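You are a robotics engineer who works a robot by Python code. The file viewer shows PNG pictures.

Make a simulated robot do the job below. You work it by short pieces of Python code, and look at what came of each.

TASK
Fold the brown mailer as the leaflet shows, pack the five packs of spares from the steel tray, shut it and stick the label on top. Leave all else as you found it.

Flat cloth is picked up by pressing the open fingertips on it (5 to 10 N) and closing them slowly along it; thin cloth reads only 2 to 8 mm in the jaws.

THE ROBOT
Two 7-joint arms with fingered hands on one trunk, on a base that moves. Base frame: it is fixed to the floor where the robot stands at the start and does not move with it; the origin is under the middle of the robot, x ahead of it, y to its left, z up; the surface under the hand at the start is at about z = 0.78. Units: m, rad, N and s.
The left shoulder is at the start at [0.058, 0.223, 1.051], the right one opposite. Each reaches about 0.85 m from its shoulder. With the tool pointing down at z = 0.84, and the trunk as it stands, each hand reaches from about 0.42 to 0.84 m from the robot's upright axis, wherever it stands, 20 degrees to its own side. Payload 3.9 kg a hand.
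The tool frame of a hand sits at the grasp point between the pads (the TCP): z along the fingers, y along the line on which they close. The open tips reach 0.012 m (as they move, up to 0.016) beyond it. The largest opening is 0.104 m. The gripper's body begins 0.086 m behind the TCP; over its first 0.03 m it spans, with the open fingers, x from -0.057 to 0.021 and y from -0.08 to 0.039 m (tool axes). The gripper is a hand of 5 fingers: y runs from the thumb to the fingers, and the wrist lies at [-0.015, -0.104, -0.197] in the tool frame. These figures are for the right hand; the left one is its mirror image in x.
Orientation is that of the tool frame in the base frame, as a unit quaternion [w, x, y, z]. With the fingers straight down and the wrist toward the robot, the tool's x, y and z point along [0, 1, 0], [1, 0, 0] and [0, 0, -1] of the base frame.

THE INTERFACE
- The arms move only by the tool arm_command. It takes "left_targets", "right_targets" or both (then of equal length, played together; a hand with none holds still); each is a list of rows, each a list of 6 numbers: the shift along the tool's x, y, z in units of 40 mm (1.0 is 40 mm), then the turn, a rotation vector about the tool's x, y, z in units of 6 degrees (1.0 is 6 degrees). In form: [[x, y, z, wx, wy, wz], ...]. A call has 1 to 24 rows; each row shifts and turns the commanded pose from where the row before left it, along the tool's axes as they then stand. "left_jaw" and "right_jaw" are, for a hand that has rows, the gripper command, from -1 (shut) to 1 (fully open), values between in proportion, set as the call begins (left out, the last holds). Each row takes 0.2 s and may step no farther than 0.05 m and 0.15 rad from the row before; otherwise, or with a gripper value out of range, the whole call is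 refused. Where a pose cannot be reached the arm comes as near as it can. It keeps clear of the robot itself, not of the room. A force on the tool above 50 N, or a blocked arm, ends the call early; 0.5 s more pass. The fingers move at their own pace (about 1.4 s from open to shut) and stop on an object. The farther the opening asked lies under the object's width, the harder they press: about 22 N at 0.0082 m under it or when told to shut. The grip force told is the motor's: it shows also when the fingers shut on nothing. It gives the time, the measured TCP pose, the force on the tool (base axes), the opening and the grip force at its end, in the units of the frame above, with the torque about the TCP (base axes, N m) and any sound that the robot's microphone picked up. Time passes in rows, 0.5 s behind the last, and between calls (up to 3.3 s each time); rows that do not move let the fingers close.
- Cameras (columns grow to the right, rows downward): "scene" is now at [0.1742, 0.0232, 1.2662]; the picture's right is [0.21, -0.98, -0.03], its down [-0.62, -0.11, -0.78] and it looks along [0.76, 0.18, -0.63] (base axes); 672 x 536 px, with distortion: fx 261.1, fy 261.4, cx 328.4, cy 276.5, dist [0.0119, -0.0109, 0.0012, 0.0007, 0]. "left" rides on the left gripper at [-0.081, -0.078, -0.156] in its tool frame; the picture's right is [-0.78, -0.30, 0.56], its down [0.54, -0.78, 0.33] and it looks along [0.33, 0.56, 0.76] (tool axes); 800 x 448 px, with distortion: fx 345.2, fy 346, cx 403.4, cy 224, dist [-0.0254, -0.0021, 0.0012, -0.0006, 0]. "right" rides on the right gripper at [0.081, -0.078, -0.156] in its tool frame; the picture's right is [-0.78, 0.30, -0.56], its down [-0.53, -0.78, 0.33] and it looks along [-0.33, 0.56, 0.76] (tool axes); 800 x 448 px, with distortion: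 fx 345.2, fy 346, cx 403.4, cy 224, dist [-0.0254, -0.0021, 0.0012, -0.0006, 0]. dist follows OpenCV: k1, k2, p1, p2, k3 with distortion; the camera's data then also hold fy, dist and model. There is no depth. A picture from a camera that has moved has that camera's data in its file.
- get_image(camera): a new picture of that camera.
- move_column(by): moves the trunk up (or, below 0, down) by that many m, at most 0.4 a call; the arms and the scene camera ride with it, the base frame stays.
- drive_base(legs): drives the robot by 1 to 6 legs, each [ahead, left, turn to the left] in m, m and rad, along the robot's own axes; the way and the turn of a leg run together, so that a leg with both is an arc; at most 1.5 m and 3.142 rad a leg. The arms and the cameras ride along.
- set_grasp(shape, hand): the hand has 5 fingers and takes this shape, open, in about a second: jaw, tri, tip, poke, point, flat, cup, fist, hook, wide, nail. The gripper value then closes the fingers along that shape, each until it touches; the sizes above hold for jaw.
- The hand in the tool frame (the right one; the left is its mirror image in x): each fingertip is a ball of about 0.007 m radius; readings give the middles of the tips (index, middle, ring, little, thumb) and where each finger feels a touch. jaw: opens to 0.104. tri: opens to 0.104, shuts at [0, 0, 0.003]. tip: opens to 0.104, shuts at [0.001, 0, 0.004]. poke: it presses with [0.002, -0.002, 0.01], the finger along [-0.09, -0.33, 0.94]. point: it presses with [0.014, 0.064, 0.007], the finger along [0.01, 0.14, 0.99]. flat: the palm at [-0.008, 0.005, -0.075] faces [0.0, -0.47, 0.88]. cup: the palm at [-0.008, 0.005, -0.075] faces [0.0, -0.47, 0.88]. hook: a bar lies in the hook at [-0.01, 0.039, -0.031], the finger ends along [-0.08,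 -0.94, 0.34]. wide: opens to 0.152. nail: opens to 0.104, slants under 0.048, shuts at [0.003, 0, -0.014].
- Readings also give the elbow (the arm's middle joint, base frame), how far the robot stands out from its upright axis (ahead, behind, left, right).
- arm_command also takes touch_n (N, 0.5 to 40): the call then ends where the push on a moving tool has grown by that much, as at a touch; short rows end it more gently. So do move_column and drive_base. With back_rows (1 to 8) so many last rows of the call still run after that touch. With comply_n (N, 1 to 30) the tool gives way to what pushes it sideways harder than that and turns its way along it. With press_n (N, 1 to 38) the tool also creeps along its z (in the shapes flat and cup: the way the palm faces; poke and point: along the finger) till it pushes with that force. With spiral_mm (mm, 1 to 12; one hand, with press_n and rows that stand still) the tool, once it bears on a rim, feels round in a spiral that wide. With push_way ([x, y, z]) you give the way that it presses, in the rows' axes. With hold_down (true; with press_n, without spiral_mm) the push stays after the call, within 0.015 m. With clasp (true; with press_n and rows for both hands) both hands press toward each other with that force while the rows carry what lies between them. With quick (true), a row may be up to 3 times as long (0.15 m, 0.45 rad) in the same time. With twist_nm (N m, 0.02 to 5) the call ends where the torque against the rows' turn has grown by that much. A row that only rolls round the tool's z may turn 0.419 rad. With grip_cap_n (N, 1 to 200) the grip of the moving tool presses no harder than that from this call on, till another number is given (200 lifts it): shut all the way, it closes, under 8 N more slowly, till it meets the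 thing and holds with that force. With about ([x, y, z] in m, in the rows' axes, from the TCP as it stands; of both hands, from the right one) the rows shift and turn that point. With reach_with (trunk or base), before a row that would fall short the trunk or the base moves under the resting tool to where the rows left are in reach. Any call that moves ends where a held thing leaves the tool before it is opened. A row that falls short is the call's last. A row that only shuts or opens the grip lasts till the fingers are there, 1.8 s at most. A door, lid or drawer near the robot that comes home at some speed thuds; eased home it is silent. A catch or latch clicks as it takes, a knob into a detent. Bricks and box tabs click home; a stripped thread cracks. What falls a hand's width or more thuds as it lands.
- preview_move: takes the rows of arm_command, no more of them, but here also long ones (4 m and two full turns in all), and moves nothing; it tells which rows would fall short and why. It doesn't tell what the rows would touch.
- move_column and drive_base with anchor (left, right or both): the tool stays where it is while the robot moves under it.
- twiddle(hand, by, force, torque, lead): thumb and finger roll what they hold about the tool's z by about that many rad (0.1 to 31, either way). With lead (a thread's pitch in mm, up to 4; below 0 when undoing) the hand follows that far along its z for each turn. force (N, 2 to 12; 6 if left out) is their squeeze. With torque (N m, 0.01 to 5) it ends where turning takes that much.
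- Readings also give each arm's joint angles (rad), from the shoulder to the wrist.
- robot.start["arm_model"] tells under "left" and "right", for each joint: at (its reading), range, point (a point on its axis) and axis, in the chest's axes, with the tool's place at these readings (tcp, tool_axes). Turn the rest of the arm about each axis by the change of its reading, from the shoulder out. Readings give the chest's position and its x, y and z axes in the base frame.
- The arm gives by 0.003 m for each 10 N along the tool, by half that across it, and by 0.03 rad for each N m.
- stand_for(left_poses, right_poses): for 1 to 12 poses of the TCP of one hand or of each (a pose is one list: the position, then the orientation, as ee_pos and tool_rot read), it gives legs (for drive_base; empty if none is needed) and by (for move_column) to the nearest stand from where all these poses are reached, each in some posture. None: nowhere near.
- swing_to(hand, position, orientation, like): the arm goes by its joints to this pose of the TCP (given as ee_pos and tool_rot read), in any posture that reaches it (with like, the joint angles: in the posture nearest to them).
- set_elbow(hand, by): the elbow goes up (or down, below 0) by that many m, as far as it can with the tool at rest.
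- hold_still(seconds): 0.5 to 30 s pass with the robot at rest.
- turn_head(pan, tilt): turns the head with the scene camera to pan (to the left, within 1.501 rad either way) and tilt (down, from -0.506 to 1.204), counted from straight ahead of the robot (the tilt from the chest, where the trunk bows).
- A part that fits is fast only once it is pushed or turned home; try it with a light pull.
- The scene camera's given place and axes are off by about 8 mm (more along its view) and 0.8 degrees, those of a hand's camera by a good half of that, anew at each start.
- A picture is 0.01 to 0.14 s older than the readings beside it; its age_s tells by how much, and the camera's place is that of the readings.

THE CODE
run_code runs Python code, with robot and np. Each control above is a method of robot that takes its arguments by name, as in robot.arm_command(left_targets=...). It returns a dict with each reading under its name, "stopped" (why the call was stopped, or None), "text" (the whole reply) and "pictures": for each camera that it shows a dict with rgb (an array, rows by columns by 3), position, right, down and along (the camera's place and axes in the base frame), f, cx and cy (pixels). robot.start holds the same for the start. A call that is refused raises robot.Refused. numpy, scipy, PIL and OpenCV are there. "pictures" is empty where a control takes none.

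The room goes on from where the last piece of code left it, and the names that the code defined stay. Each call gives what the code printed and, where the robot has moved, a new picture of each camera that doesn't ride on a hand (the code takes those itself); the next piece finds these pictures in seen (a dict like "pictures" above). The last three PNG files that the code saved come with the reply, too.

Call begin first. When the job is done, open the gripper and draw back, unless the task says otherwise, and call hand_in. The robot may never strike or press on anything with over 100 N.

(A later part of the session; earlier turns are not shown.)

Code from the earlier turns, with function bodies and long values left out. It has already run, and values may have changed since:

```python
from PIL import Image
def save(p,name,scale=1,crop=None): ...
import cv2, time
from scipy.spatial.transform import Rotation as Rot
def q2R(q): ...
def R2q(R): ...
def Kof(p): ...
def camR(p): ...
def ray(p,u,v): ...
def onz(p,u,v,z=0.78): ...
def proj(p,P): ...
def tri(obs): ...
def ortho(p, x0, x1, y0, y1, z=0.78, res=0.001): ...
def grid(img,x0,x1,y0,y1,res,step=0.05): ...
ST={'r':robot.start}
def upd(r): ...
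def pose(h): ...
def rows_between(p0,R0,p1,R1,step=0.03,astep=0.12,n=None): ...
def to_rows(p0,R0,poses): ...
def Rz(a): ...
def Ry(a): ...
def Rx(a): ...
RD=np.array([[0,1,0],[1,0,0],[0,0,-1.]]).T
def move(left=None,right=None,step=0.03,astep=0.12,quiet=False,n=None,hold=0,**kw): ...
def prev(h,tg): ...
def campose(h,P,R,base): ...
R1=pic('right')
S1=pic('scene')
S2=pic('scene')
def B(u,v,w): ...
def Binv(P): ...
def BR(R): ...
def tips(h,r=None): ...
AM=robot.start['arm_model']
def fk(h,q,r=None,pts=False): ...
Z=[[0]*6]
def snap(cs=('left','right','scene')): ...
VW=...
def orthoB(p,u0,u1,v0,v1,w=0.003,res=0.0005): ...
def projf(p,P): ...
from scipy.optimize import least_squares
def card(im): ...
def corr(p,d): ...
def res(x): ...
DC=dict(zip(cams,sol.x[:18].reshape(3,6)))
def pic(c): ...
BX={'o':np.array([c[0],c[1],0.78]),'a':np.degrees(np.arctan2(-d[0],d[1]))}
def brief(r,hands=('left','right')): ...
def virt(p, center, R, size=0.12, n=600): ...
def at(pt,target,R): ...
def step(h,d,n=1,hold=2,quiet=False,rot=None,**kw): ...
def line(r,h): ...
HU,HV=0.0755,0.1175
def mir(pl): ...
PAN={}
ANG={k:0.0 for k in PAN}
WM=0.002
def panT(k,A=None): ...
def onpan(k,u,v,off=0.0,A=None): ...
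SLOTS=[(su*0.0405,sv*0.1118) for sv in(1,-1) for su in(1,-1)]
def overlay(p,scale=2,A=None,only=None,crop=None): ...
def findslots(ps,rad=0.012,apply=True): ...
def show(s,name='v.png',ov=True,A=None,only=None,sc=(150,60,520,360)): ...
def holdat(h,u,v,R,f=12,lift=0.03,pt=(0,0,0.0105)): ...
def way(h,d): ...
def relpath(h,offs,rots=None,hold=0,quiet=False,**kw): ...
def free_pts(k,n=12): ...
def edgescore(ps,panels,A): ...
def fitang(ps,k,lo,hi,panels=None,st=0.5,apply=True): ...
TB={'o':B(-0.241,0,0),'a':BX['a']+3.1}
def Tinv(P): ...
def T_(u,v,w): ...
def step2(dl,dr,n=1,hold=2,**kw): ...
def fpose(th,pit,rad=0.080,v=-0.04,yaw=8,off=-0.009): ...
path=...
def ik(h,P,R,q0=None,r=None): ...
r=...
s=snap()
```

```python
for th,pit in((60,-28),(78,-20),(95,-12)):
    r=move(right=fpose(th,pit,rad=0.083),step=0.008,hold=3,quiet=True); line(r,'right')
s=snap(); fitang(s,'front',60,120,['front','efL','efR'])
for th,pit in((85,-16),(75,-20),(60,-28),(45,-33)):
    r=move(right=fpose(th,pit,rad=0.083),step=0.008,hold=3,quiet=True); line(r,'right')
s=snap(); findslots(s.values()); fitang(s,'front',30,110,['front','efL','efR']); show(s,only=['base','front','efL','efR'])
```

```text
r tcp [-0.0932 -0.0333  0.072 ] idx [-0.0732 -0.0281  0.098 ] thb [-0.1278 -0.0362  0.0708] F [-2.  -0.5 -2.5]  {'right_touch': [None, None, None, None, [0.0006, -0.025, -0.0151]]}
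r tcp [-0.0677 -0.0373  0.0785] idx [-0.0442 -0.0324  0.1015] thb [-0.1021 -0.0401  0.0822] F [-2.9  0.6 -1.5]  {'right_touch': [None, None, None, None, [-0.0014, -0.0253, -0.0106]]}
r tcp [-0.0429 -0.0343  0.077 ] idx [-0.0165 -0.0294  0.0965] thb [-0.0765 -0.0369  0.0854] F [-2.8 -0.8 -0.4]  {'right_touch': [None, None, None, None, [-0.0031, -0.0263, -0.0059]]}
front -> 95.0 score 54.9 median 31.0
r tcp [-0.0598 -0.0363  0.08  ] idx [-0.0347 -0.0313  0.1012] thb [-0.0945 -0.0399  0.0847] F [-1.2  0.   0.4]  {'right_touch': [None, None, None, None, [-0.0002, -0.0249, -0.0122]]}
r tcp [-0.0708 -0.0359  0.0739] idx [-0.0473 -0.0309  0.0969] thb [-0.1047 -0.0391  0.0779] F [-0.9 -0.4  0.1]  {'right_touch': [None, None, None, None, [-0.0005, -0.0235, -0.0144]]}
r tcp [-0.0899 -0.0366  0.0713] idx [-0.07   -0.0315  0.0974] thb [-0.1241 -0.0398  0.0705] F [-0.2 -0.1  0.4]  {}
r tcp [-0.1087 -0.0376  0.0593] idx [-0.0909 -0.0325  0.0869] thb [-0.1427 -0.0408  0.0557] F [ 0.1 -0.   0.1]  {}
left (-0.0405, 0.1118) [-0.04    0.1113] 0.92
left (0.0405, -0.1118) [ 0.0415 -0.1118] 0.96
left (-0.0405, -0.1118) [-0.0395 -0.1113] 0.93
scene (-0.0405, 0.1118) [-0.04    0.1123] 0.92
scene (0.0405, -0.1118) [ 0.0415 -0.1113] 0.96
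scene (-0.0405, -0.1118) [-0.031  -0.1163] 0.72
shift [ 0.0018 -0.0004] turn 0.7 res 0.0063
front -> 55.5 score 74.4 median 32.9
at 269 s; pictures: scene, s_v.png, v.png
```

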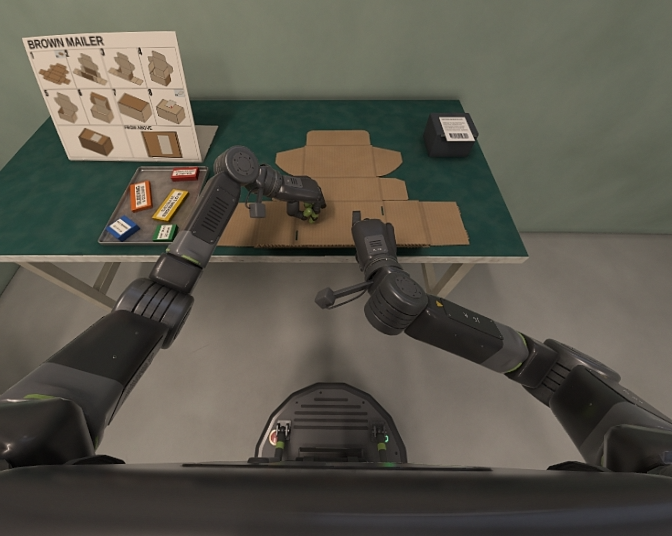

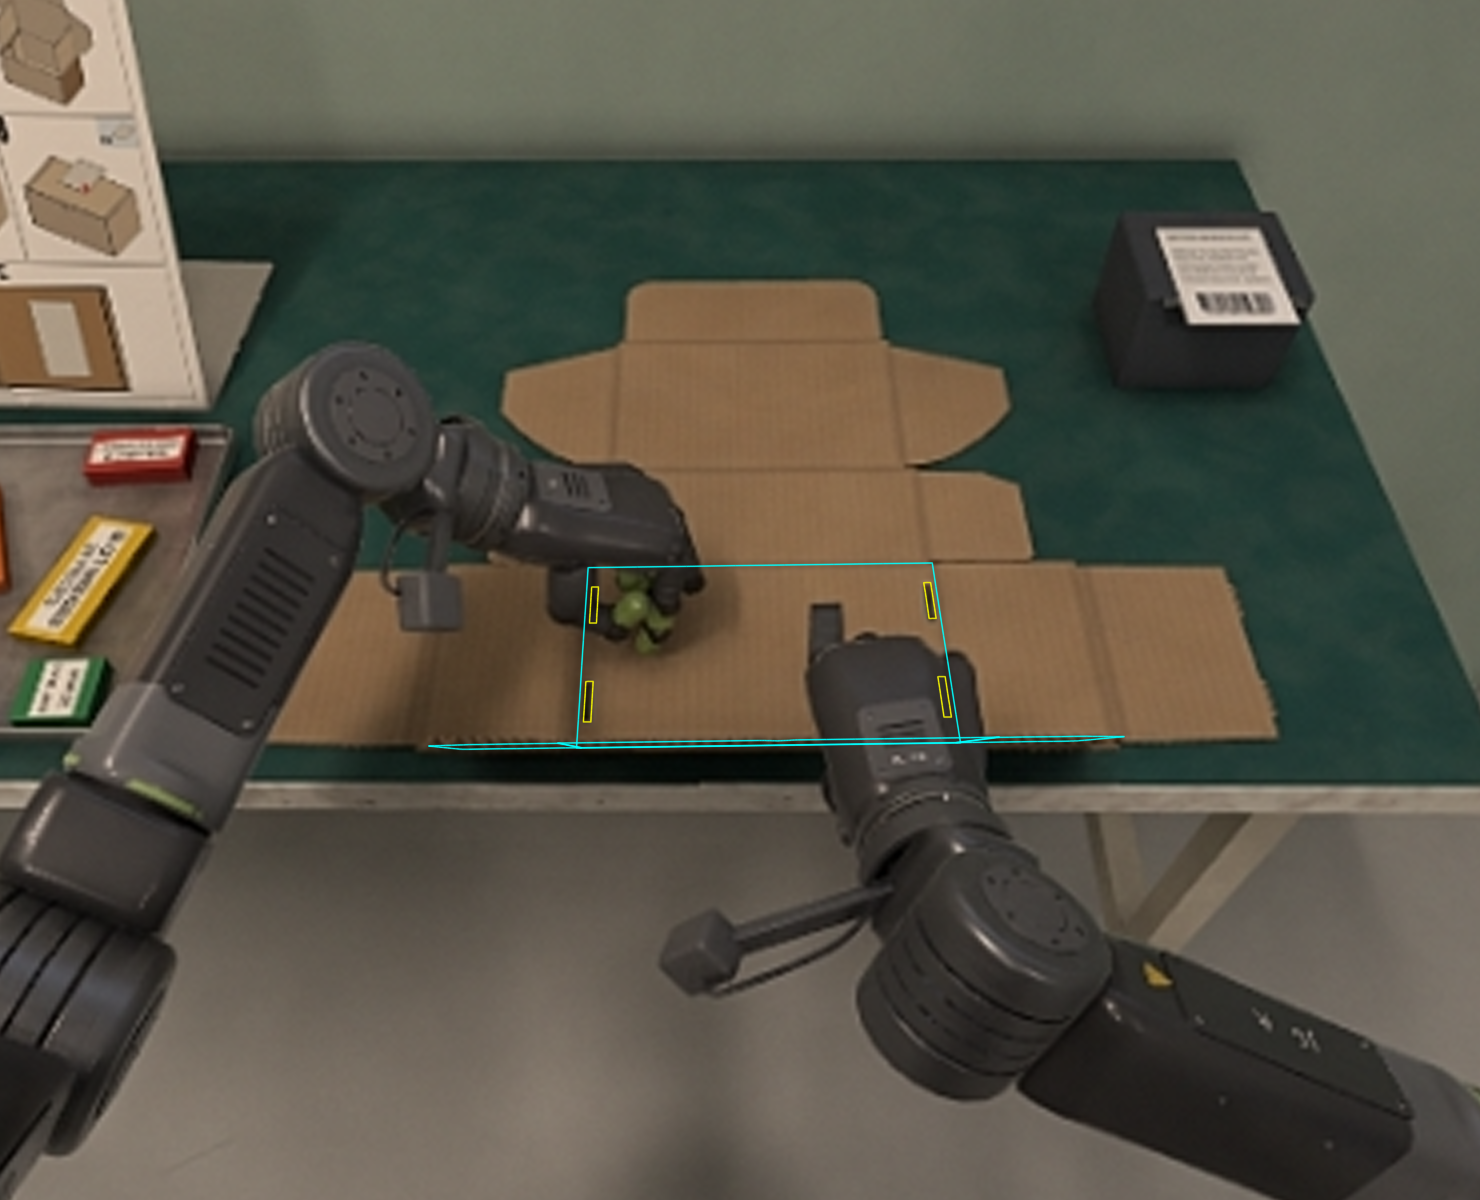

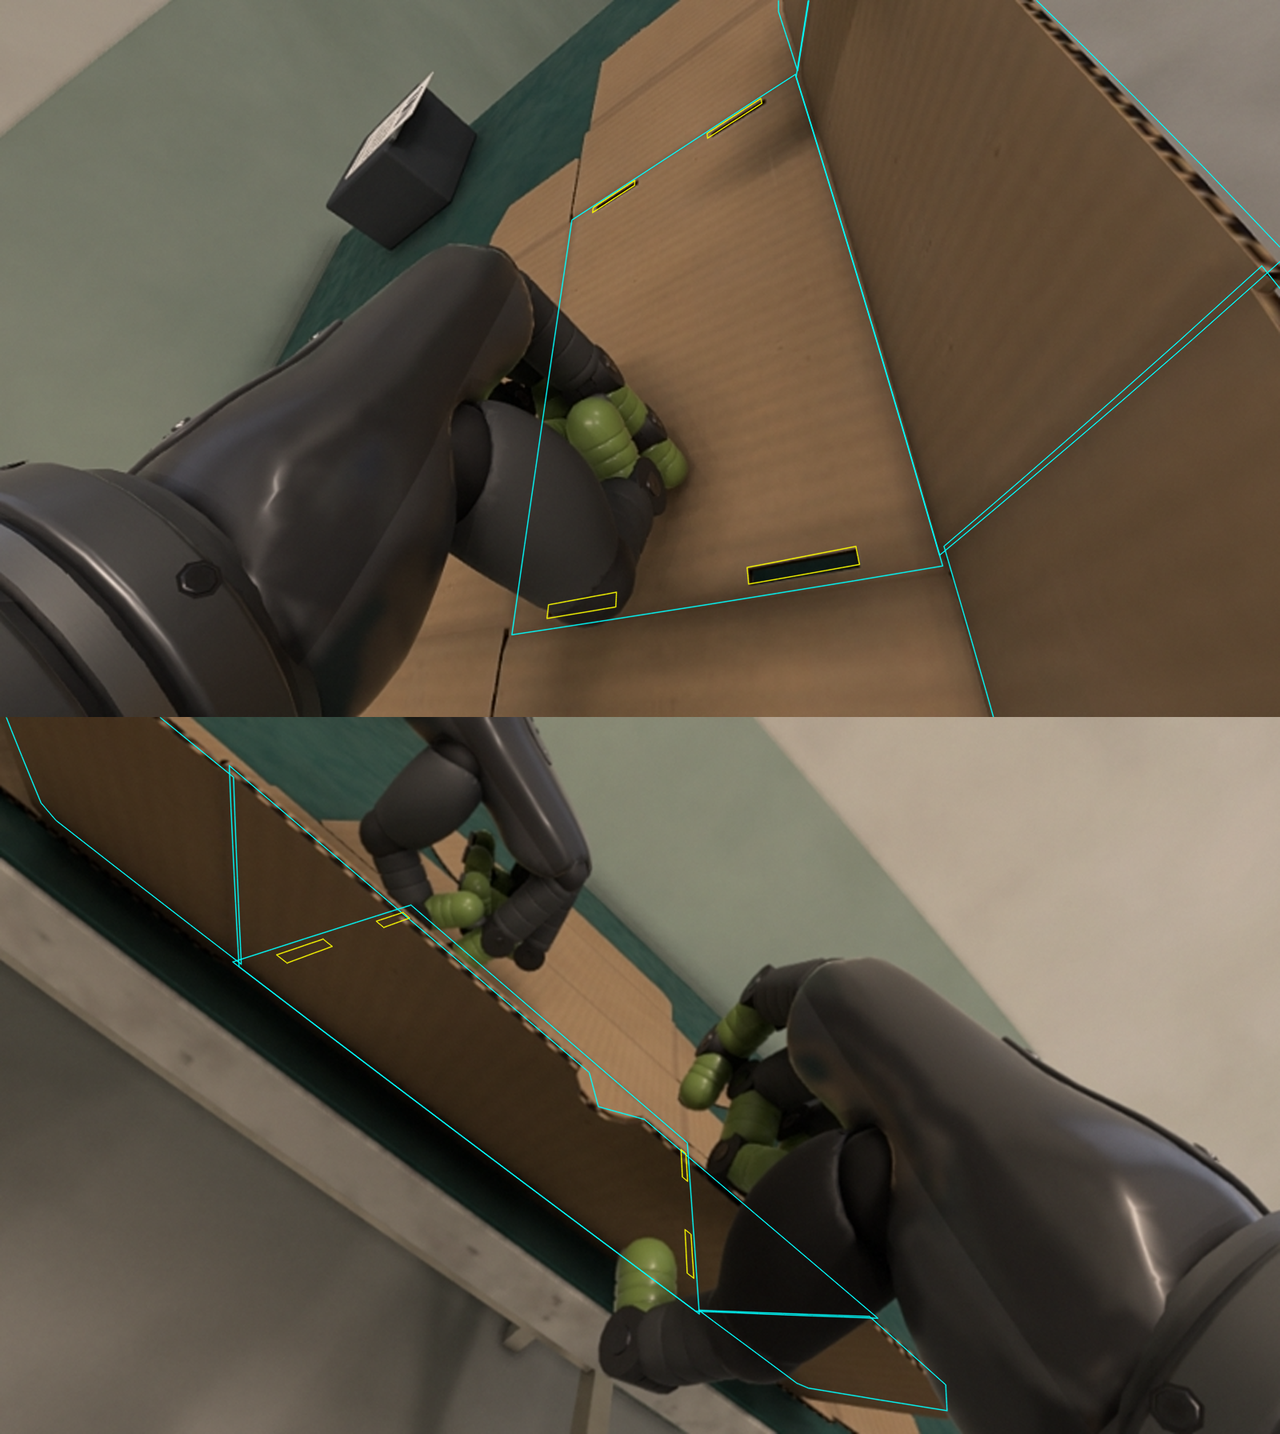

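```python
def findslots(ps,rad=0.012,apply=True,thr=0.85,verbose=False):
    ps=list(ps.values()) if isinstance(ps,dict) else ps
    A=[];Bp=[]
    for p in ps:
        for u,v in SLOTS:
            res_=0.0005; box=(u-0.022-rad,u+0.022+rad,v-0.006-rad,v+0.006+rad)
            o=orthoB(p,*box,w=0.0025,res=res_)
            if (o.sum(2)==0).mean()>0.25: continue
            g=o[...,0].astype('f4')
            T=np.ones((89,25),'f4'); T[12:77,8:17]=0; T=cv2.GaussianBlur(T,(0,0),2.5 if p['cam']=='scene' else 1)
            m=cv2.matchTemplate(g,T,cv2.TM_CCOEFF_NORMED); _,mx,_,loc=cv2.minMaxLoc(m)
            if mx>thr:
                A.append((u,v)); Bp.append((box[1]-(loc[1]+44)*res_,box[3]-(loc[0]+12)*res_))
                if verbose: print(p['cam'],(u,v),np.round(Bp[-1],4),round(mx,2))
    A=np.array(A);Bp=np.array(Bp)
    if len(set(map(tuple,A)))<2: print('too few slots',A,Bp); return
    a0,b0=A.mean(0),Bp.mean(0); H=(A-a0).T@(Bp-b0); th=np.degrees(np.arctan2(H[0,1]-H[1,0],H[0,0]+H[1,1]))
    t=b0-Rz(th)[:2,:2]@a0; print('slots',len(A),'shift',t.round(4),'turn',round(th,2),'res',np.abs(A@Rz(th)[:2,:2].T+t-Bp).max().round(4))
    if apply: BX['o']=B(t[0],t[1],0); BX['a']+=th
findslots(s)
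r=step('left',(0,0,0.02),hold=0)
holdat('left',0.04,0.065,BR(Rz(-75)@Ry(-10)@RD),f=12)
r=move(right=[fpose(th,pit,rad=0.085,v=-0.035) for th,pit in((60,-28),(78,-20),(95,-10))],step=0.008,quiet=True); line(r,'right')
for th,pit in((112,0),(128,10)):
    r=move(right=fpose(th,pit,rad=0.085,v=-0.035),step=0.008,hold=3,quiet=True); line(r,'right')
s=snap(); findslots(s); fitang(s,'front',100,150,['front','efL','efR']); show(s,only=['base','front','efL','efR'])
r=move(right=[fpose(th,pit,rad=0.085,v=-0.035) for th,pit in((112,0),(95,-10),(75,-20))],step=0.008,hold=2,quiet=True); line(r,'right')
s=snap(); findslots(s); fitang(s,'front',60,120,['front','efL','efR'])
```

```text
slots 5 shift [-0.001   0.0006] turn -0.65 res 0.0006
l tcp [0.0058 0.0702 0.0213] idx [0.0021 0.0716 0.0188] thb [-0.0031  0.0796  0.0608] F [0.5 0.1 1.2]  {}
l tcp [0.0406 0.0665 0.0126] idx [0.0385 0.0662 0.0089] thb [0.0314 0.0758 0.0522] F [-0.7 -1.1  9.1]  {'left_still pressing with': 12, 'left_touch': [[-0.0051, 0.0041, 0.0102], None, None, None, None]}
r tcp [-0.0448 -0.03    0.0794] idx [-0.0177 -0.025   0.0979] thb [-0.0774 -0.0326  0.0875] F [-2.2  0.3 -1.5]  {'right_touch': [None, None, None, None, [-0.0018, -0.0257, -0.0074]]}
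r tcp [-0.0216 -0.0287  0.0712] idx [ 0.0083 -0.0237  0.0849] thb [-0.0535 -0.0328  0.0852] F [-2.3  0.1  0.6]  {'right_touch': [None, None, None, None, [-0.003, -0.0263, -0.0056]]}
r tcp [-0.0021 -0.0313  0.0525] idx [ 0.0297 -0.0263  0.0607] thb [-0.031  -0.0354  0.072 ] F [-2.3  0.7  2.2]  {'right_touch': [None, None, None, None, [-0.0017, -0.0271, -0.0063]]}
too few slots [] []
front -> 125.0 score 58.9 median 35.8
r tcp [-0.0726 -0.0324  0.0783] idx [-0.0492 -0.0274  0.1013] thb [-0.1067 -0.0361  0.0819] F [-0.1  0.1  0.3]  {}
slots 4 shift [-0.0003 -0.0005] turn -0.11 res 0.0001
front -> 87.0 score 46.7 median 24.7
at 282 s; pictures: scene, s_v.png, v.png
```

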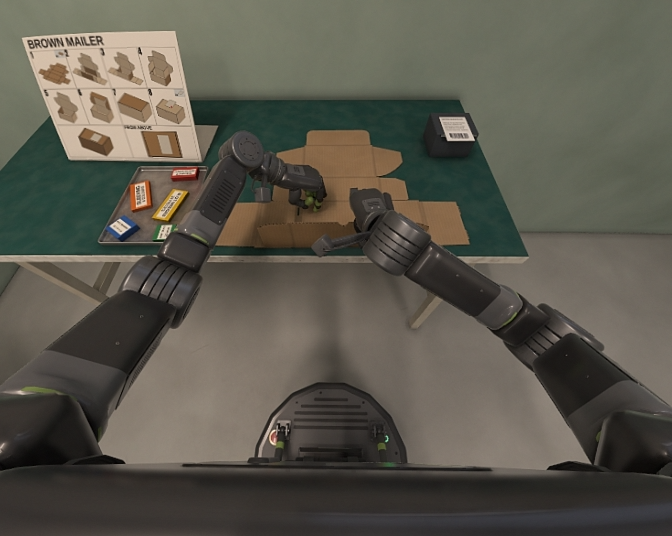

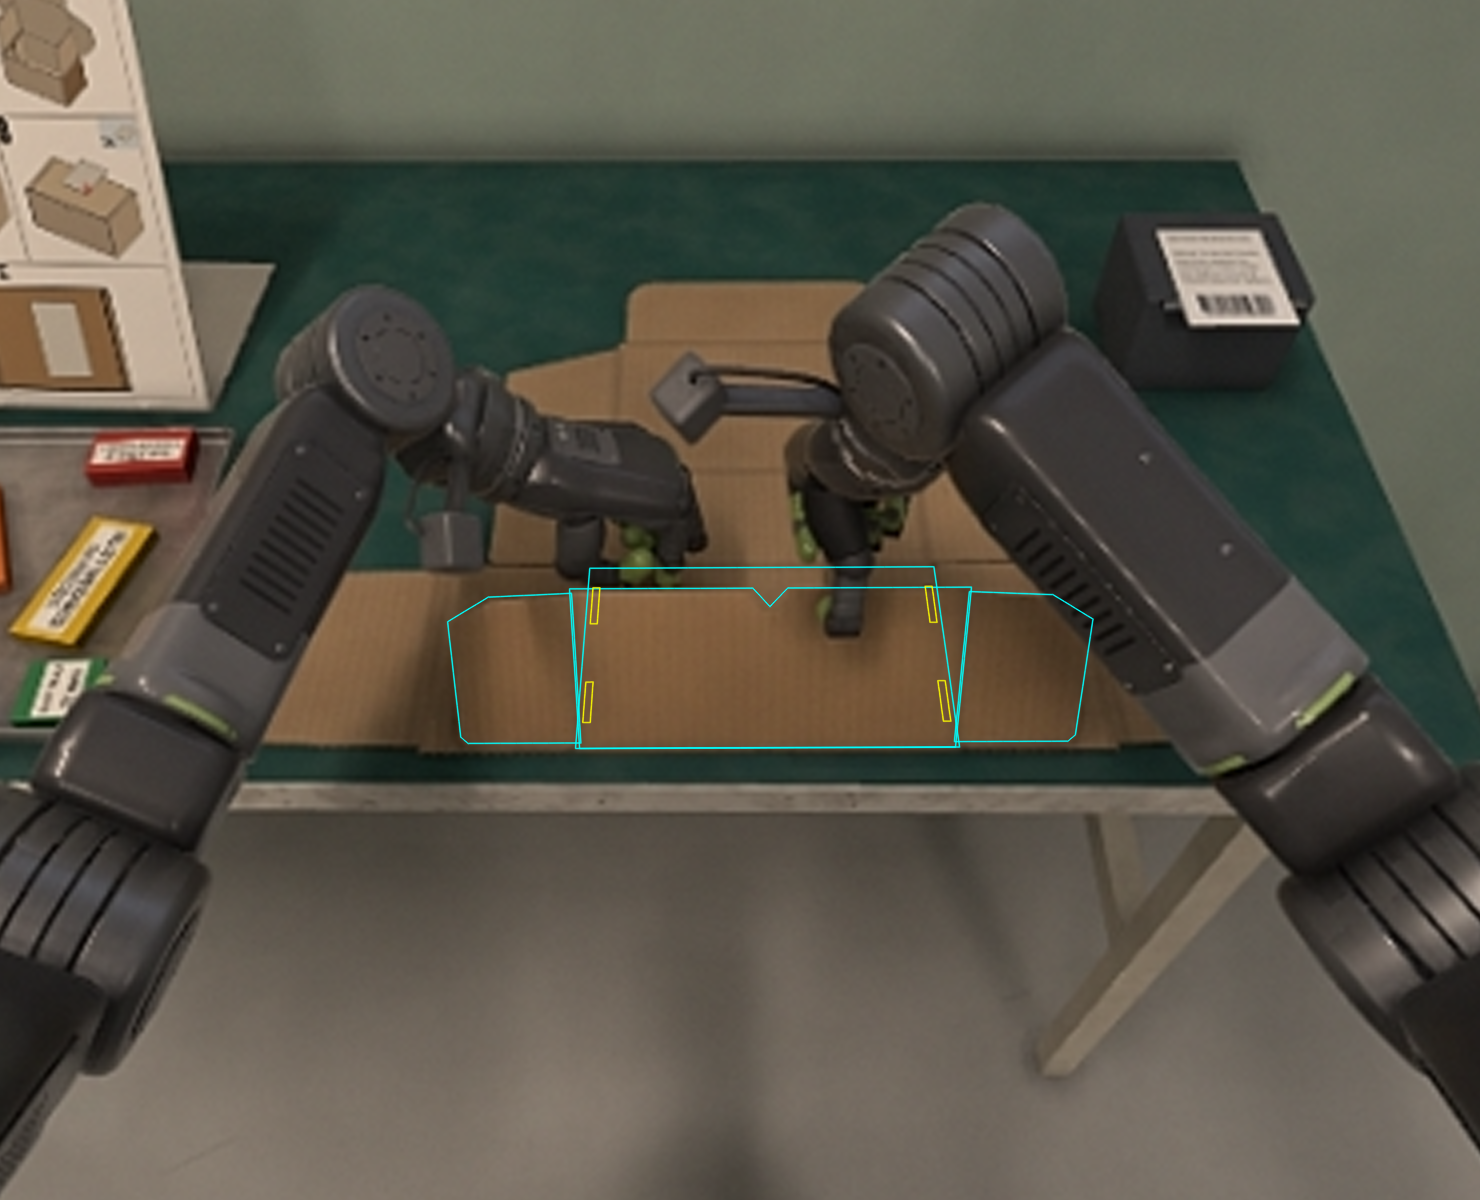

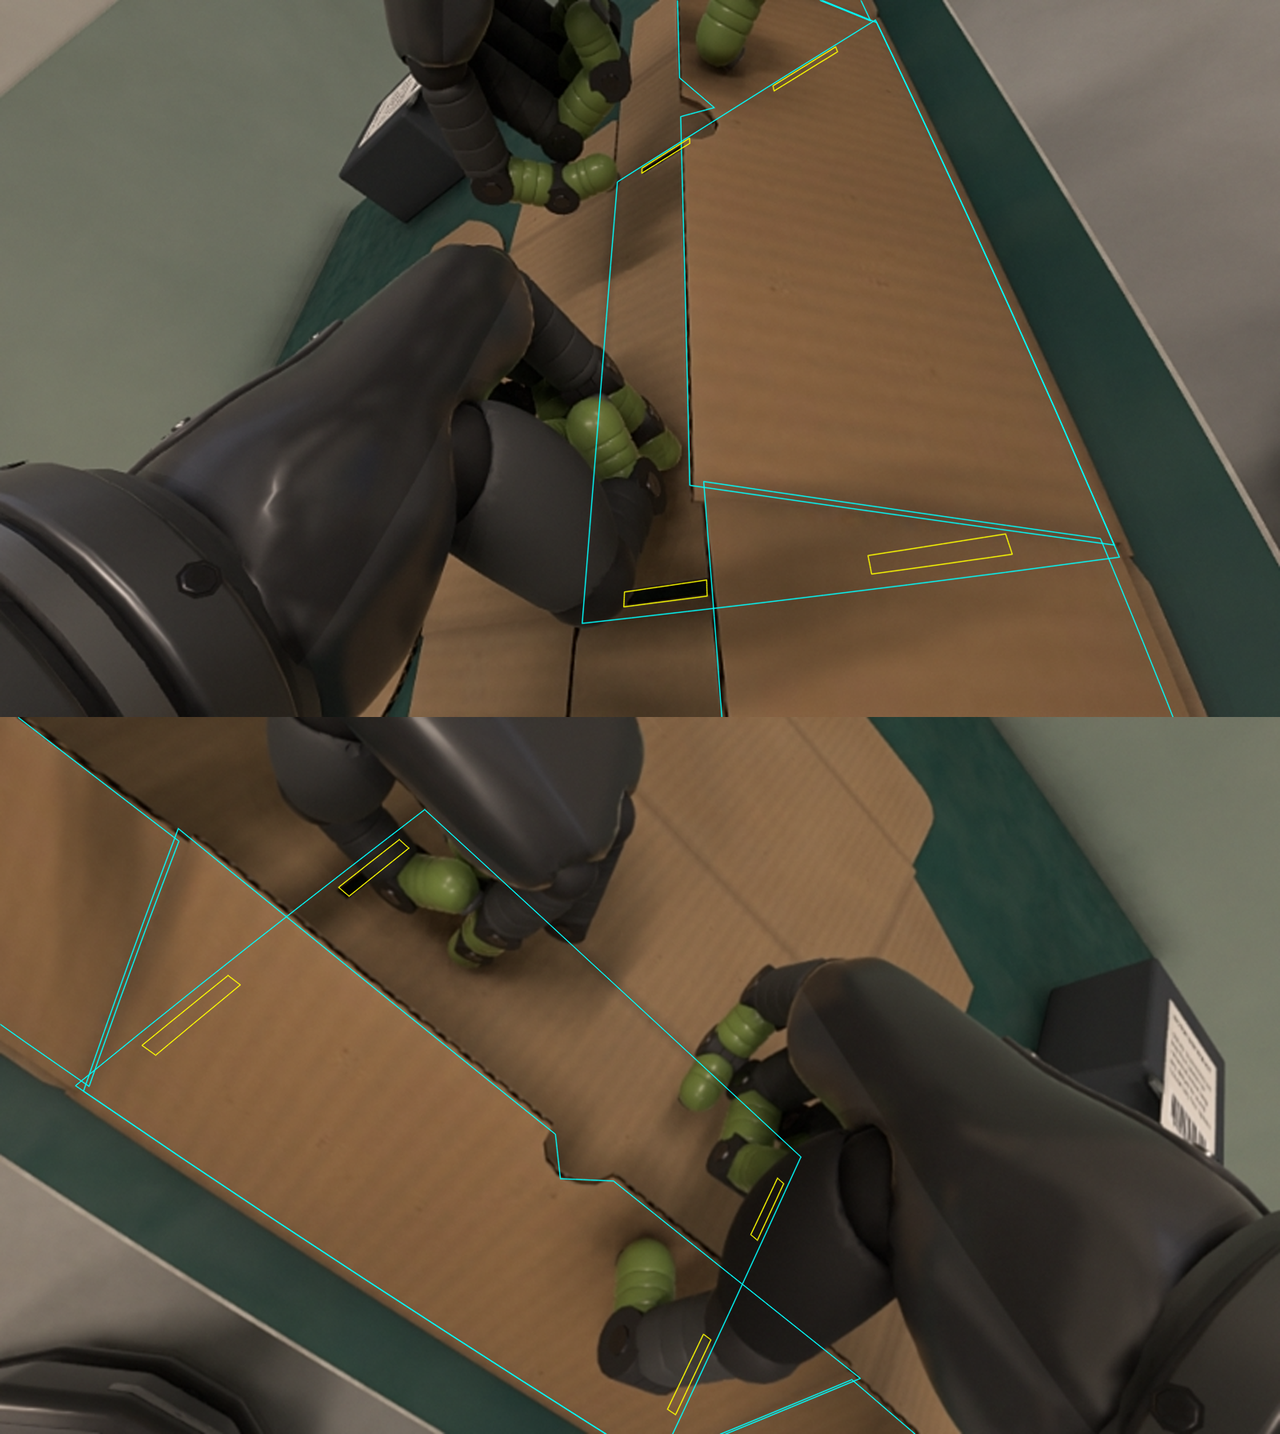

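```python
r=move(right=[fpose(th,pit,rad=0.085,v=-0.035) for th,pit in((95,-10),(112,0),(131.5,10))],step=0.008,hold=3,quiet=True); line(r,'right')
r=move(right=[fpose(th,pit,rad=0.085,v=-0.035) for th,pit in((112,0),(95,-10),(78,-15))],step=0.008,hold=2,quiet=True); line(r,'right')
s=snap(); findslots(s); fitang(s,'front',60,120,['front','efL','efR'])
P,R=pose('right'); r=move(right=[(P+[0,0,0.06],R),(B(-0.05,-0.25,0.17),BR(Rz(10)@RD))],quiet=True)
R1c=corr(dict(R1,cam='right'),DC['right']); V7=corr(VW[7],DC['right']); S2c=corr(S2,DC['scene']); S1c=corr(dict(S1,cam='scene'),DC['scene'])
LAB=[]
for a,b_,c in [((270,233),(1106,115),(893,364)),((466,324),(1194,150),(957,362)),((346,559),(1147,243),(992,424)),((67,471),(1054,207),(924,425))]:
    X,e=tri([(R1c,a[0]/2-.25,a[1]/2-.25),(S1c,b_[0]/2-.25,b_[1]/2-.25),(S2c,c[0]/2-.25,c[1]/2-.25)]); LAB.append(X); print(Tinv(X).round(4),np.round(e,4))
zt=np.mean([X[2] for X in LAB])-0.001
for a in((248,172),(528,308),(441,500),(65,355)): print('disp top',Tinv(onz(R1c,a[0]/2,a[1]/2,zt)).round(4))
print(Tinv(BX['o']),BX['a']-TB['a'])
```

```text
r tcp [ 0.0007 -0.0294  0.0552] idx [ 0.0325 -0.0244  0.0635] thb [-0.0267 -0.0332  0.0734] F [-2.9 -0.3  0.5]  {'right_touch': [None, None, None, None, [-0.002, -0.0266, -0.0054]]}
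r tcp [-0.0664 -0.0304  0.0743] idx [-0.041  -0.0254  0.0951] thb [-0.1009 -0.035   0.08  ] F [-0.3 -0.   0.1]  {}
slots 3 shift [-0.0003 -0.0003] turn 0.15 res 0.0002
front -> 92.5 score 50.1 median 29.9
[ 0.4498 -0.307   0.0746] [0.0009 0.0014 0.0012]
[ 0.4467 -0.3834  0.0774] [0.0008 0.0015 0.0009]
[ 0.3352 -0.3834  0.0749] [0.0005 0.0009 0.0006]
[ 0.3352 -0.3073  0.0746] [0.0006 0.0011 0.0009]
disp top [ 0.4727 -0.2872  0.0744]
disp top [ 0.475  -0.4031  0.0744]
disp top [ 0.3673 -0.4035  0.0744]
disp top [ 0.3694 -0.2867  0.0744]
[ 0.10163547 -0.01369247  0.        ] 0.7413356906853661
at 292 s; pictures: scene
```

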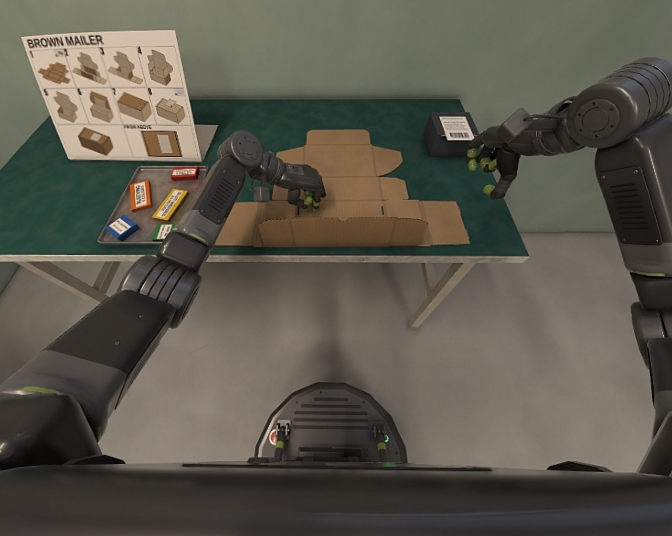

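```python
SH={'jaw':[[0.006,0.059,0.003],[-0.011,0.059,0.004],[-0.028,0.06,0],[-0.043,0.057,-0.019],[0,-0.06,0.002]],
'jaw0':[[0.006,0.007,0.004],[-0.011,0.007,0.004],[-0.027,0.008,0],[-0.042,0.01,-0.012],[0,-0.008,0.003]],
'poke':[[0.0025,0,0.003],[-0.009,-0.003,-0.047],[-0.025,-0.007,-0.055],[-0.037,-0.009,-0.0625],[0.006,-0.002,-0.0414]],
'point':[[0.0142,0.0671,-0.0019],[-0.0099,-0.0081,-0.052],[-0.025,-0.0106,-0.0592],[-0.0377,-0.0107,-0.0617],[0.0172,0.0343,-0.0266]],
'flat':[[0.012,0.094,-0.0219],[-0.0106,0.1029,-0.0165],[-0.0319,0.0949,-0.0217],[-0.0537,0.0722,-0.0318],[0.0487,0.05,-0.0436]],
'hook':[[0.008,0.0326,-0.0164],[-0.0095,0.0374,-0.0101],[-0.028,0.0312,-0.0161],[-0.0465,0.022,-0.03],[0.0496,0.0494,-0.0424]],
'nail':[[0.001,0.0298,-0.0131],[-0.009,-0.004,-0.047],[-0.025,-0.007,-0.055],[-0.036,-0.0085,-0.0616],[0.001,-0.0315,-0.0149]],
'tip':[[0.0004,0.058,0.0008],[-0.009,-0.004,-0.045],[-0.023,-0.007,-0.053],[-0.038,-0.009,-0.0565],[0.004,-0.056,0.003]]}
def lerp(a,b_,t): return (np.array(a)*(1-t)+np.array(b_)*t)
def jawtips(op): return lerp(SH['jaw0'],SH['jaw'],op/0.104)
def tiptips(op):
    T=np.array(SH['tip']); T[0]=[0.001,0.006+op/2,0.004]; T[4]=[0.001,-0.007-op/2,0.003]; return T
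MCP=np.array([[0.011,0.027,-0.087],[-0.010,0.029,-0.086],[-0.029,0.026,-0.088],[-0.047,0.016,-0.093]])
FL=np.array([[.051,.027,.017],[.055,.029,.018],[.051,.027,.017],[.044,.023,.016]])
def caps(a,b_,r,name,out,r2=None):
    n=max(2,int(np.linalg.norm(b_-a)/(0.7*r))+1)
    for t in np.linspace(0,1,n): out.append((name,a+(b_-a)*t,r+((r2 or r)-r)*t))
def chain(base,tip,L,sg,ratio=0.75):
    d=tip-base; D=np.linalg.norm(d); e1=d/D; e2=np.cross([1,0,0],e1)*sg; e2/=np.linalg.norm(e2)
    best=None
    for a in np.linspace(0,2.0,81):
        an=np.array([0,a,a*(1+ratio)]); pts=np.cumsum(np.c_[L*np.cos(an),L*np.sin(an)],0); e=abs(np.linalg.norm(pts[-1])-D)
        if best is None or e<best[0]: best=(e,pts)
    pts=best[1]; th=-np.arctan2(pts[-1,1],pts[-1,0]); c,s_=np.cos(th),np.sin(th); pts=pts@np.array([[c,s_],[-s_,c]]); pts*=D/np.linalg.norm(pts[-1])
    return [base]+[base+p[0]*e1+p[1]*e2 for p in pts]
def hand_model(h,T):
    T=np.array(SH[T] if isinstance(T,str) else T,float); out=[]
    for i,n in enumerate(('index','middle','ring','little')):
        J=chain(MCP[i],T[i],FL[i],1)
        caps(J[0],J[1],0.009,n+'1',out); caps(J[1],J[2],0.008,n+'2',out); caps(J[2],J[3],0.0072,n+'3',out)
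    J=chain(np.array([0.003,-0.026,-0.106]),T[4],np.array([.052,.038,.024]),-1,2.0)
    caps(J[0],J[1],0.015,'thumb1',out); caps(J[1],J[2],0.010,'thumb2',out); caps(J[2],J[3],0.0085,'thumb3',out)
    for x0,x1 in((0.009,0.0),(-0.008,-0.01),(-0.026,-0.02),(-0.043,-0.03)):
        caps(np.array([x0,0.022-0.2*max(0,-x0-0.02),-0.092]),np.array([x1,-0.055,-0.138]),0.015,'palm',out,0.02)
    caps(np.array([-0.015,-0.06,-0.14]),np.array([-0.015,-0.085,-0.17]),0.033,'wrist',out)
    out.append(('wrist',np.array([-0.015,-0.104,-0.197]),0.052))
    caps(np.array([0.02,-0.085,-0.17]),np.array([0.085,-0.088,-0.17]),0.01,'cam',out); out.append(('cam',np.array([0.086,-0.085,-0.167]),0.027))
    N=np.array([o[0] for o in out]); C=np.array([o[1] for o in out]); Rr=np.array([o[2] for o in out])
    if h=='left': C=C*[-1,1,1]
    return N,C,Rr
def curtips(h):
    T=np.array(ST['r'][h+'_fingertips']); return T*[-1,1,1] if h=='left' else T
OBST={'dispenser':((0.365,0.476),(-0.405,-0.285),(0,0.075)),'label':((0.334,0.45),(-0.385,-0.306),(0.073,0.077)),'tray':((0.015,0.295),(0.375,0.61),(0,0.03)),
      'leaflet':((0.30,0.52),(0.415,0.92),(0,0.28)),'table':((0,0.70),(-0.47,1.2),(-0.03,0.0007)),'wall':((0.70,0.9),(-2,2),(-1,2))}
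def polydist(Q,pl):
    pl=np.array(pl); a=pl; b_=np.roll(pl,-1,0); d=b_-a
    t=np.clip(((Q[:,None,:2]-a)*d).sum(2)/(d*d).sum(1),0,1); e=np.linalg.norm(Q[:,None,:2]-a-t[...,None]*d,axis=2).min(1)
    x,y=Q[:,0:1],Q[:,1:2]; cr=((a[:,1]>y)!=(b_[:,1]>y))&(x<a[:,0]+(y-a[:,1])*d[:,0]/(d[:,1]+1e-12)); e[cr.sum(1)%2==1]=0
    return np.hypot(e,Q[:,2]-WM)
def world_spheres(h,P,R,M,q=None):
    N,C,Rr=M; W=P+C@R.T
    if q is not None:
        _,_,pts,_=fk(h,q,pts=True); o=[]; caps(pts[3],P+R@np.array([0.015 if h=='left' else -0.015,-0.104,-0.197]),0.055,'forearm',o,0.042)
        N=np.r_[N,[x[0] for x in o]]; W=np.vstack([W,[x[1] for x in o]]); Rr=np.r_[Rr,[x[2] for x in o]]
    return N,W,Rr
def clear(h,P,R,M,A=None,thr=0.012,q=None,other=None,G=None):
    N,W,Rr=world_spheres(h,P,R,M,q); out=[]
    Wb=(W-BX['o'])@Rz(BX['a'])
    if G is not None: Wb=(Wb-G[1])@G[0]
    for k in PAN:
        Rk,t=panT(k,A); d=polydist((Wb-t)@Rk,PAN[k][3])-Rr-0.0012
        for part in set(N[d<thr]): out.append((float(d[N==part].min()),part,k))
    Wt=(W-TB['o'])@Rz(TB['a'])
    for k,bx in OBST.items():
        bx=np.array(bx); d=np.linalg.norm(np.maximum(0,np.maximum(bx[:,0]-Wt,Wt-bx[:,1])),axis=1)-Rr; i=d.argmin()
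        if d[i]<(thr if k=='table' else 2*thr): out.append((float(d[i]),N[i],k))
    if other is not None:
        N2,W2,R2=other; D=np.linalg.norm(W[:,None]-W2[None],axis=2)-Rr[:,None]-R2[None]; i,j=np.unravel_index(D.argmin(),D.shape)
        if D[i,j]<2*thr: out.append((float(D[i,j]),N[i],'other.'+N2[j]))
    return ' '.join('%s/%s:%.0f'%(b_,c,a*1000) for a,b_,c in sorted(out)[:7])
def check(h,path,M,As=None,q=None,r=None,other=None,thr=0.012):
    for i,(P,R) in enumerate(path):
        q,e1,e2=ik(h,P,R,q,r)
        print(i,Binv(P).round(3),'IK!%.3f/%.2f'%(e1,e2) if e1>0.002 or e2>0.02 else 'ok',q.round(1),clear(h,P,R,M,None if As is None else As[i],q=q if r is None else None,other=other,thr=thr))
def other_now(h): return world_spheres(h,*pose(h),hand_model(h,curtips(h)),ST['r'][h+'_joint angles'])
p=pic('right'); s=snap(); im=overlay(s['scene'],3,only=['base'])
for h in('left','right'):
    N,W,Rr=other_now(h); uv,ok=projf(s['scene'],W)
    for w,x,rr in zip(W,uv,Rr): cv2.circle(im,(int(x[0]*3),int(x[1]*3)),int(3*261*rr/((w-s['scene']['position'])@s['scene']['along'])),(255,80,80),1)
for k,bx in OBST.items():
    if k=='wall': continue
    for w in bx[2]:
        uv=projf(s['scene'],np.array([T_(bx[0][i],bx[1][j],w) for i,j in((0,0),(0,1),(1,1),(1,0))]))[0]; cv2.polylines(im,[(uv*3).astype('i4')],True,(255,255,0),1)
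Image.fromarray(im[:1000]).save('v.png')
```

```text
at 292 s; pictures: none, as the robot has not moved
```

View /workdir/runs/start0/v.png

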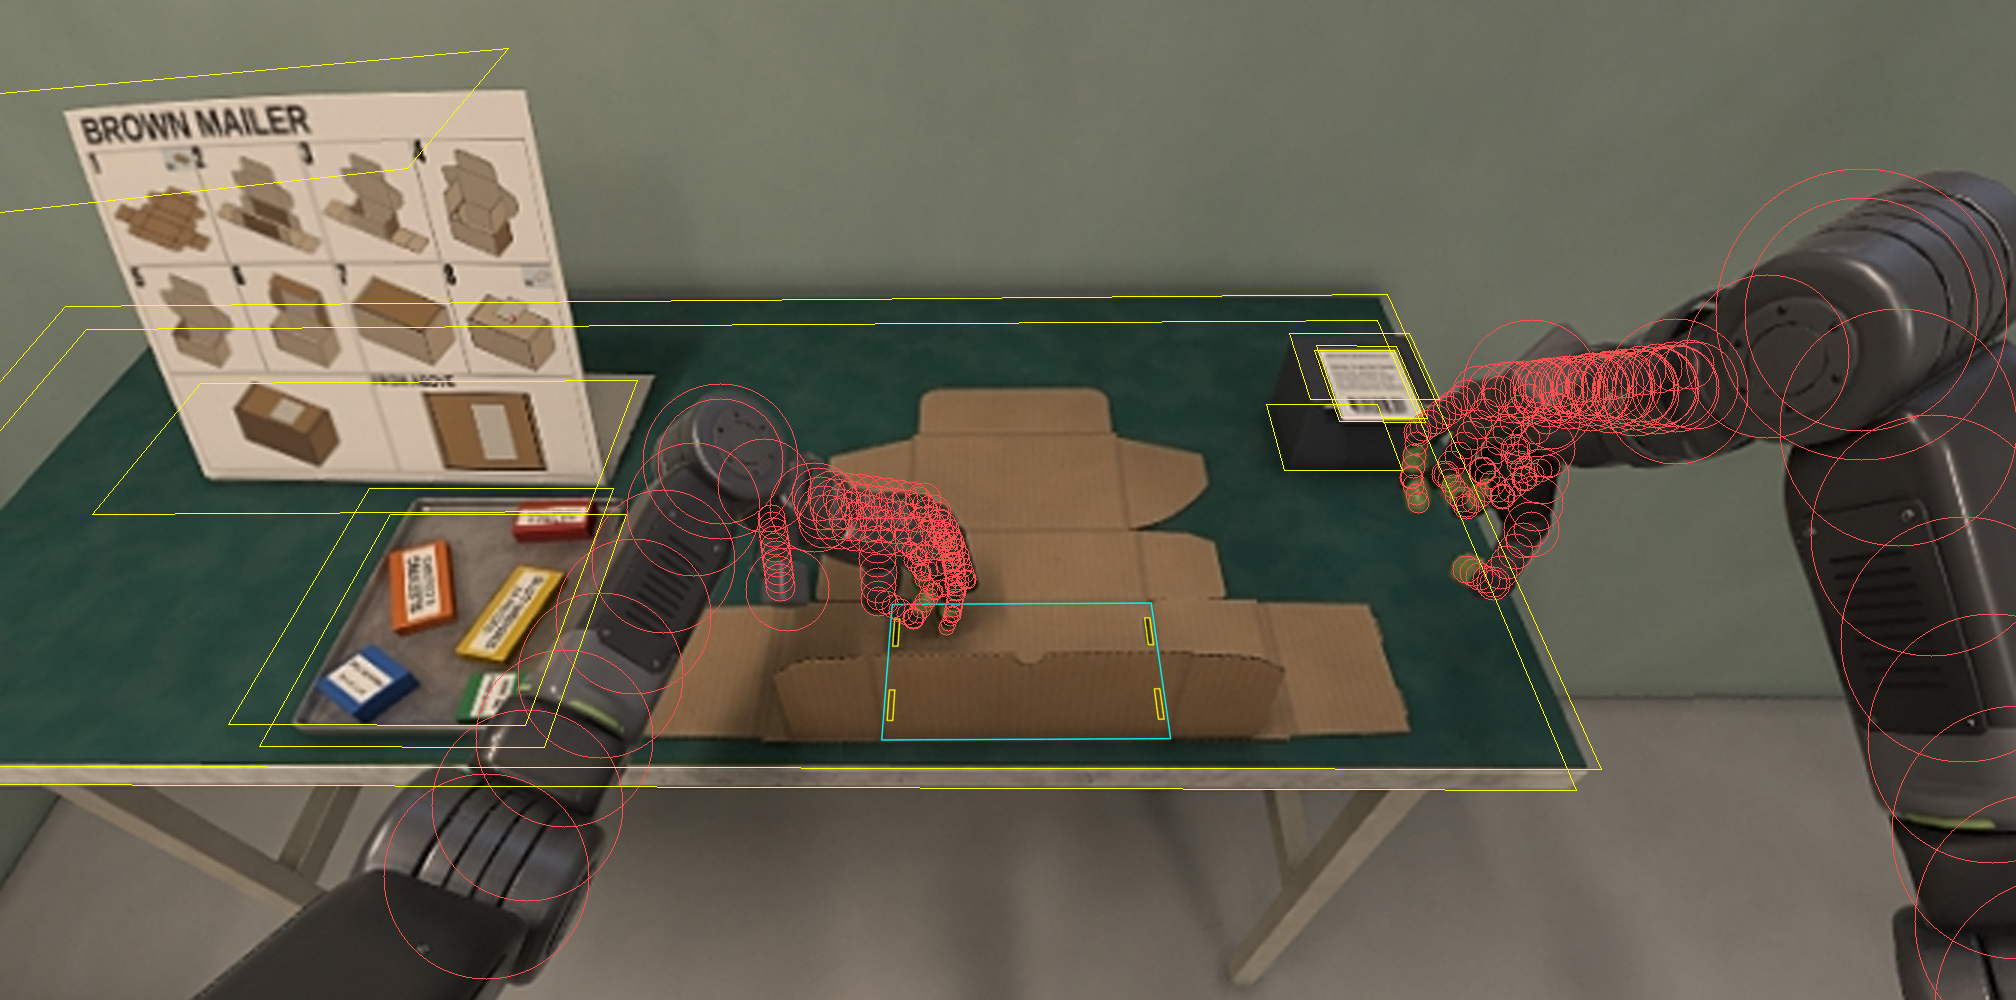

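```python
r=step('left',(0,0,0.06),n=2,hold=0)
r=move(left=[(B(0.04,0.08,0.16),BR(Rz(-70)@RD)),(B(0.0,0.25,0.17),BR(Rz(-45)@RD))],quiet=True)
r=upd(robot.drive_base(legs=[[0.11,-0.015,0.0]])); print(Binv(list(r['robot x, y, heading'][:2])+[0.78]),r['robot x, y, heading'])
r=upd(robot.set_grasp(shape='flat',hand='left')); r=upd(robot.set_grasp(shape='jaw',hand='right'))
s=snap(); findslots(s); fitang(s,'front',70,110,['front','efL','efR'])
MF=hand_model('left',curtips('left')); print(curtips('left'))
FI=np.array(r['left_fingertips'][0])
MJ=hand_model('right',jawtips(0.04))
g=onpan('front',-HU-0.078,0.06)
Rg=BR(Ry(-10)@RD)
check('right',[(B(*g)+[0,0,0.06],Rg),(B(*g),Rg),(B(*g)+[0,0,0.1],Rg)],MJ)
def bpose(th,yaw,pit,lid=8,dust=10,pt=(0.252,0.168)):
    A=dict(ANG,back=th,lid=lid,dL=dust); c=onpan('dL',*pt,-0.009,A)
    return at(FI,B(*c),BR(Rz(yaw)@Ry(pit)@RD)),A
PA=[bpose(*a) for a in((8,-62,-20,3,3),(20,-65,-22),(35,-70,-25),(50,-78,-25),(65,-85,-25),(80,-88,-25))]
check('left',[a for a,b_ in PA],MF,[b_ for a,b_ in PA])
```

```text
l tcp [0.0418 0.0675 0.0646] idx [0.0398 0.0658 0.0616] thb [0.0331 0.0756 0.1045] F [-0.5 -0.1 -0.3]  {}
[-0.45465784  0.01002554  0.        ] [-0.0331, 0.3153, -0.17]
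slots 4 shift [0.     0.0012] turn -0.26 res 0.0015
front -> 93.5 score 43.1 median 19.7
[[ 0.0119  0.0957 -0.0254]
 [-0.0097  0.1053 -0.0196]
 [-0.0322  0.0982 -0.0236]
 [-0.0542  0.0758 -0.036 ]
 [ 0.0398  0.0571 -0.0469]]
0 [-0.071  0.06   0.14 ] ok [ 1.5  0.1 -1.5  2.1  0.6 -2.   1.8] 
1 [-0.071  0.06   0.08 ] ok [ 1.4  0.1 -1.6  2.1  0.5 -1.9  1.8] 
2 [-0.071  0.06   0.18 ] ok [ 1.6  0.1 -1.5  2.1  0.8 -2.   1.8] 
0 [ 0.223  0.246 -0.031] IK!0.004/0.02 [ 1.2  0.3 -0.2  0.3  1.3 -1.2 -1.6] middle2/dL:-9 index3/dL:-8 index2/dL:-6 middle3/dL:-3 wrist/leaflet:-1 ring2/dL:5 ring3/dL:5
1 [0.213 0.245 0.015] ok [ 1.2  0.3 -0.1  0.4  1.3 -1.4 -1.5] index2/dL:-8 index3/dL:-7 middle2/dL:-2 wrist/leaflet:-1 middle3/dL:4 middle1/dL:5 index1/dL:9
2 [0.197 0.244 0.05 ] ok [ 1.1  0.4 -0.1  0.5  1.4 -1.5 -1.5] index2/dL:-9 index3/dL:-8 wrist/leaflet:1 middle2/dL:4 middle1/dL:6 index1/dL:8 middle3/dL:10
3 [0.174 0.245 0.081] ok [ 1.1  0.4 -0.1  0.6  1.4 -1.6 -1.5] index2/dL:-7 index3/dL:-5 wrist/leaflet:-2 index1/dL:5 middle2/dL:11 middle1/dL:11
4 [0.143 0.245 0.103] ok [ 1.1  0.4 -0.1  0.7  1.4 -1.8 -1.4] index2/dL:-2 index3/dL:-1 index1/dL:6 wrist/leaflet:8
5 [0.102 0.245 0.114] ok [ 1.   0.5 -0.1  1.   1.5 -1.8 -1.3] index3/dL:1 index2/dL:1 index1/dL:9
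at 300 s; pictures: scene
```

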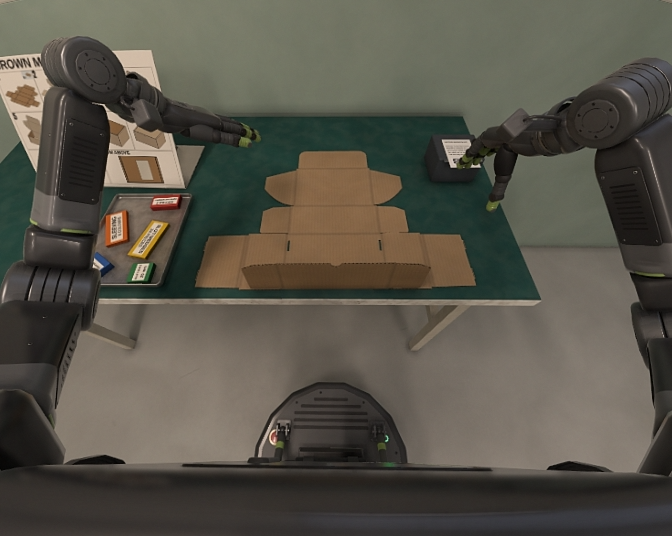

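```python
del OBST['leaflet']
for i in range(6): OBST['leaflet%d'%i]=((0.325+0.024*i,0.53),(0.41,0.92),(0.045*i,0.045*(i+1)+0.01))
def bpose(th,yaw,pit,lid=8,dust=10,pt=(0.248,0.172),off=-0.012,roll=0):
    A=dict(ANG,back=th,lid=lid,dL=dust); c=onpan('dL',*pt,off,A)
    return at(FI,B(*c),BR(Rz(yaw)@Ry(pit)@Rx(roll)@RD)),A
for ys in((-45,-52,-62,-72,-80,-85),):
    PA=[bpose(th,y,p,l,d) for th,y,p,l,d in zip((12,22,35,50,65,80),ys,(-28,-30,-30,-30,-28,-25),(3,8,8,8,8,8),(3,10,10,10,10,10))]
    check('left',[a for a,b_ in PA],MF,[b_ for a,b_ in PA])
Rg=BR(Rz(6)@Ry(-22)@RD)
check('right',[(B(*g)+[0,0,0.06],Rg),(B(*g),Rg),(B(*g)+[0,0,0.1],BR(Rx(12)@Ry(8)@Rz(6)@Ry(-22)@RD))],MJ)
```

```text
0 [ 0.203  0.232 -0.034] ok [ 0.7  0.3 -0.1  1.   1.3 -1.  -1.2] index2/dL:-9 index3/dL:-8 middle2/dL:-2 middle3/dL:1 index1/dL:8 thumb3/dL:9 middle1/dL:9
1 [0.197 0.236 0.006] ok [ 0.8  0.4 -0.1  1.   1.4 -1.1 -1.3] index2/dL:-8 index3/dL:-7 middle2/dL:4 middle3/dL:7 index1/dL:9 middle1/dL:12
2 [0.188 0.241 0.039] ok [ 0.9  0.4 -0.1  0.9  1.5 -1.3 -1.3] index2/dL:-9 index3/dL:-6 middle2/dL:8 index1/dL:10
3 [0.168 0.244 0.07 ] ok [ 1.   0.4 -0.1  0.8  1.5 -1.5 -1.4] index2/dL:-5 index3/dL:-3 index1/dL:10
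4 [0.138 0.247 0.095] ok [ 1.   0.5 -0.1  0.9  1.6 -1.7 -1.4] index2/dL:-1 index3/dL:1 index1/dL:11
5 [0.1  0.25 0.11] ok [ 0.9  0.5 -0.1  1.1  1.6 -1.8 -1.3] index3/dL:4 index2/dL:4
0 [-0.071  0.06   0.14 ] ok [ 1.4  0.1 -1.6  2.2  0.3 -2.   1.7] 
1 [-0.071  0.06   0.08 ] ok [ 1.3  0.1 -1.8  2.2  0.2 -1.9  1.8] 
2 [-0.071  0.06   0.18 ] ok [ 1.4  0.2 -1.4  2.3  0.5 -1.9  1.7]
at 300 s; pictures: none, as the robot has not moved
```

```python
Rg=BR(Rz(2)@Ry(-15)@RD)
r=move(right=[(B(-0.07,-0.08,0.18),Rg),(B(*g)+[0,0,0.06],Rg)],right_jaw=-0.2,quiet=True); line(r,'right')
r=move(right=(B(*g),Rg),step=0.012,hold=1,quiet=True); line(r,'right')
r=upd(robot.arm_command(right_targets=Z*4,right_jaw=-1)); brief(r,('right',))
s=snap(('right','scene')); show(s,only=['base','front'])
```

```text
r tcp [-0.0638 -0.085   0.1796] idx [-0.0371 -0.0783  0.1822] thb [-0.09   -0.0859  0.1704] F [ 0.4 -0.6  0.3]  {'right hand out of reach, approached as far as the arm can': 'row 8 (row 8: joint 4, 6 at its end (1 is at the shoulder); short by 0.008 m and 0.017 rad)'}
r tcp [-0.0723  0.0609  0.0828] idx [-0.0456  0.0677  0.0854] thb [-0.0985  0.0601  0.0736] F [ 0.1  0.8 -0.2]  {}
t=311.1 stopped=None
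 right tcp=[-0.0723  0.0607  0.0825] idx=[-0.0681  0.0673  0.0793] thb=[-0.0808  0.0622  0.0781] F=[-0.1  0.2  0. ] op=0.0000 gf=21.7
  right_touch: [[0.0071, -0.0007, 0.0037], [-0.0102, -0.0024, 0.0019], [-0.0273, -0.0019, -0.0014], [-0.042, -0.0009, -0.0141], [-0.0001, -0.0041, 0.0029]]
at 311 s; pictures: scene, s_v.png, v.png
```

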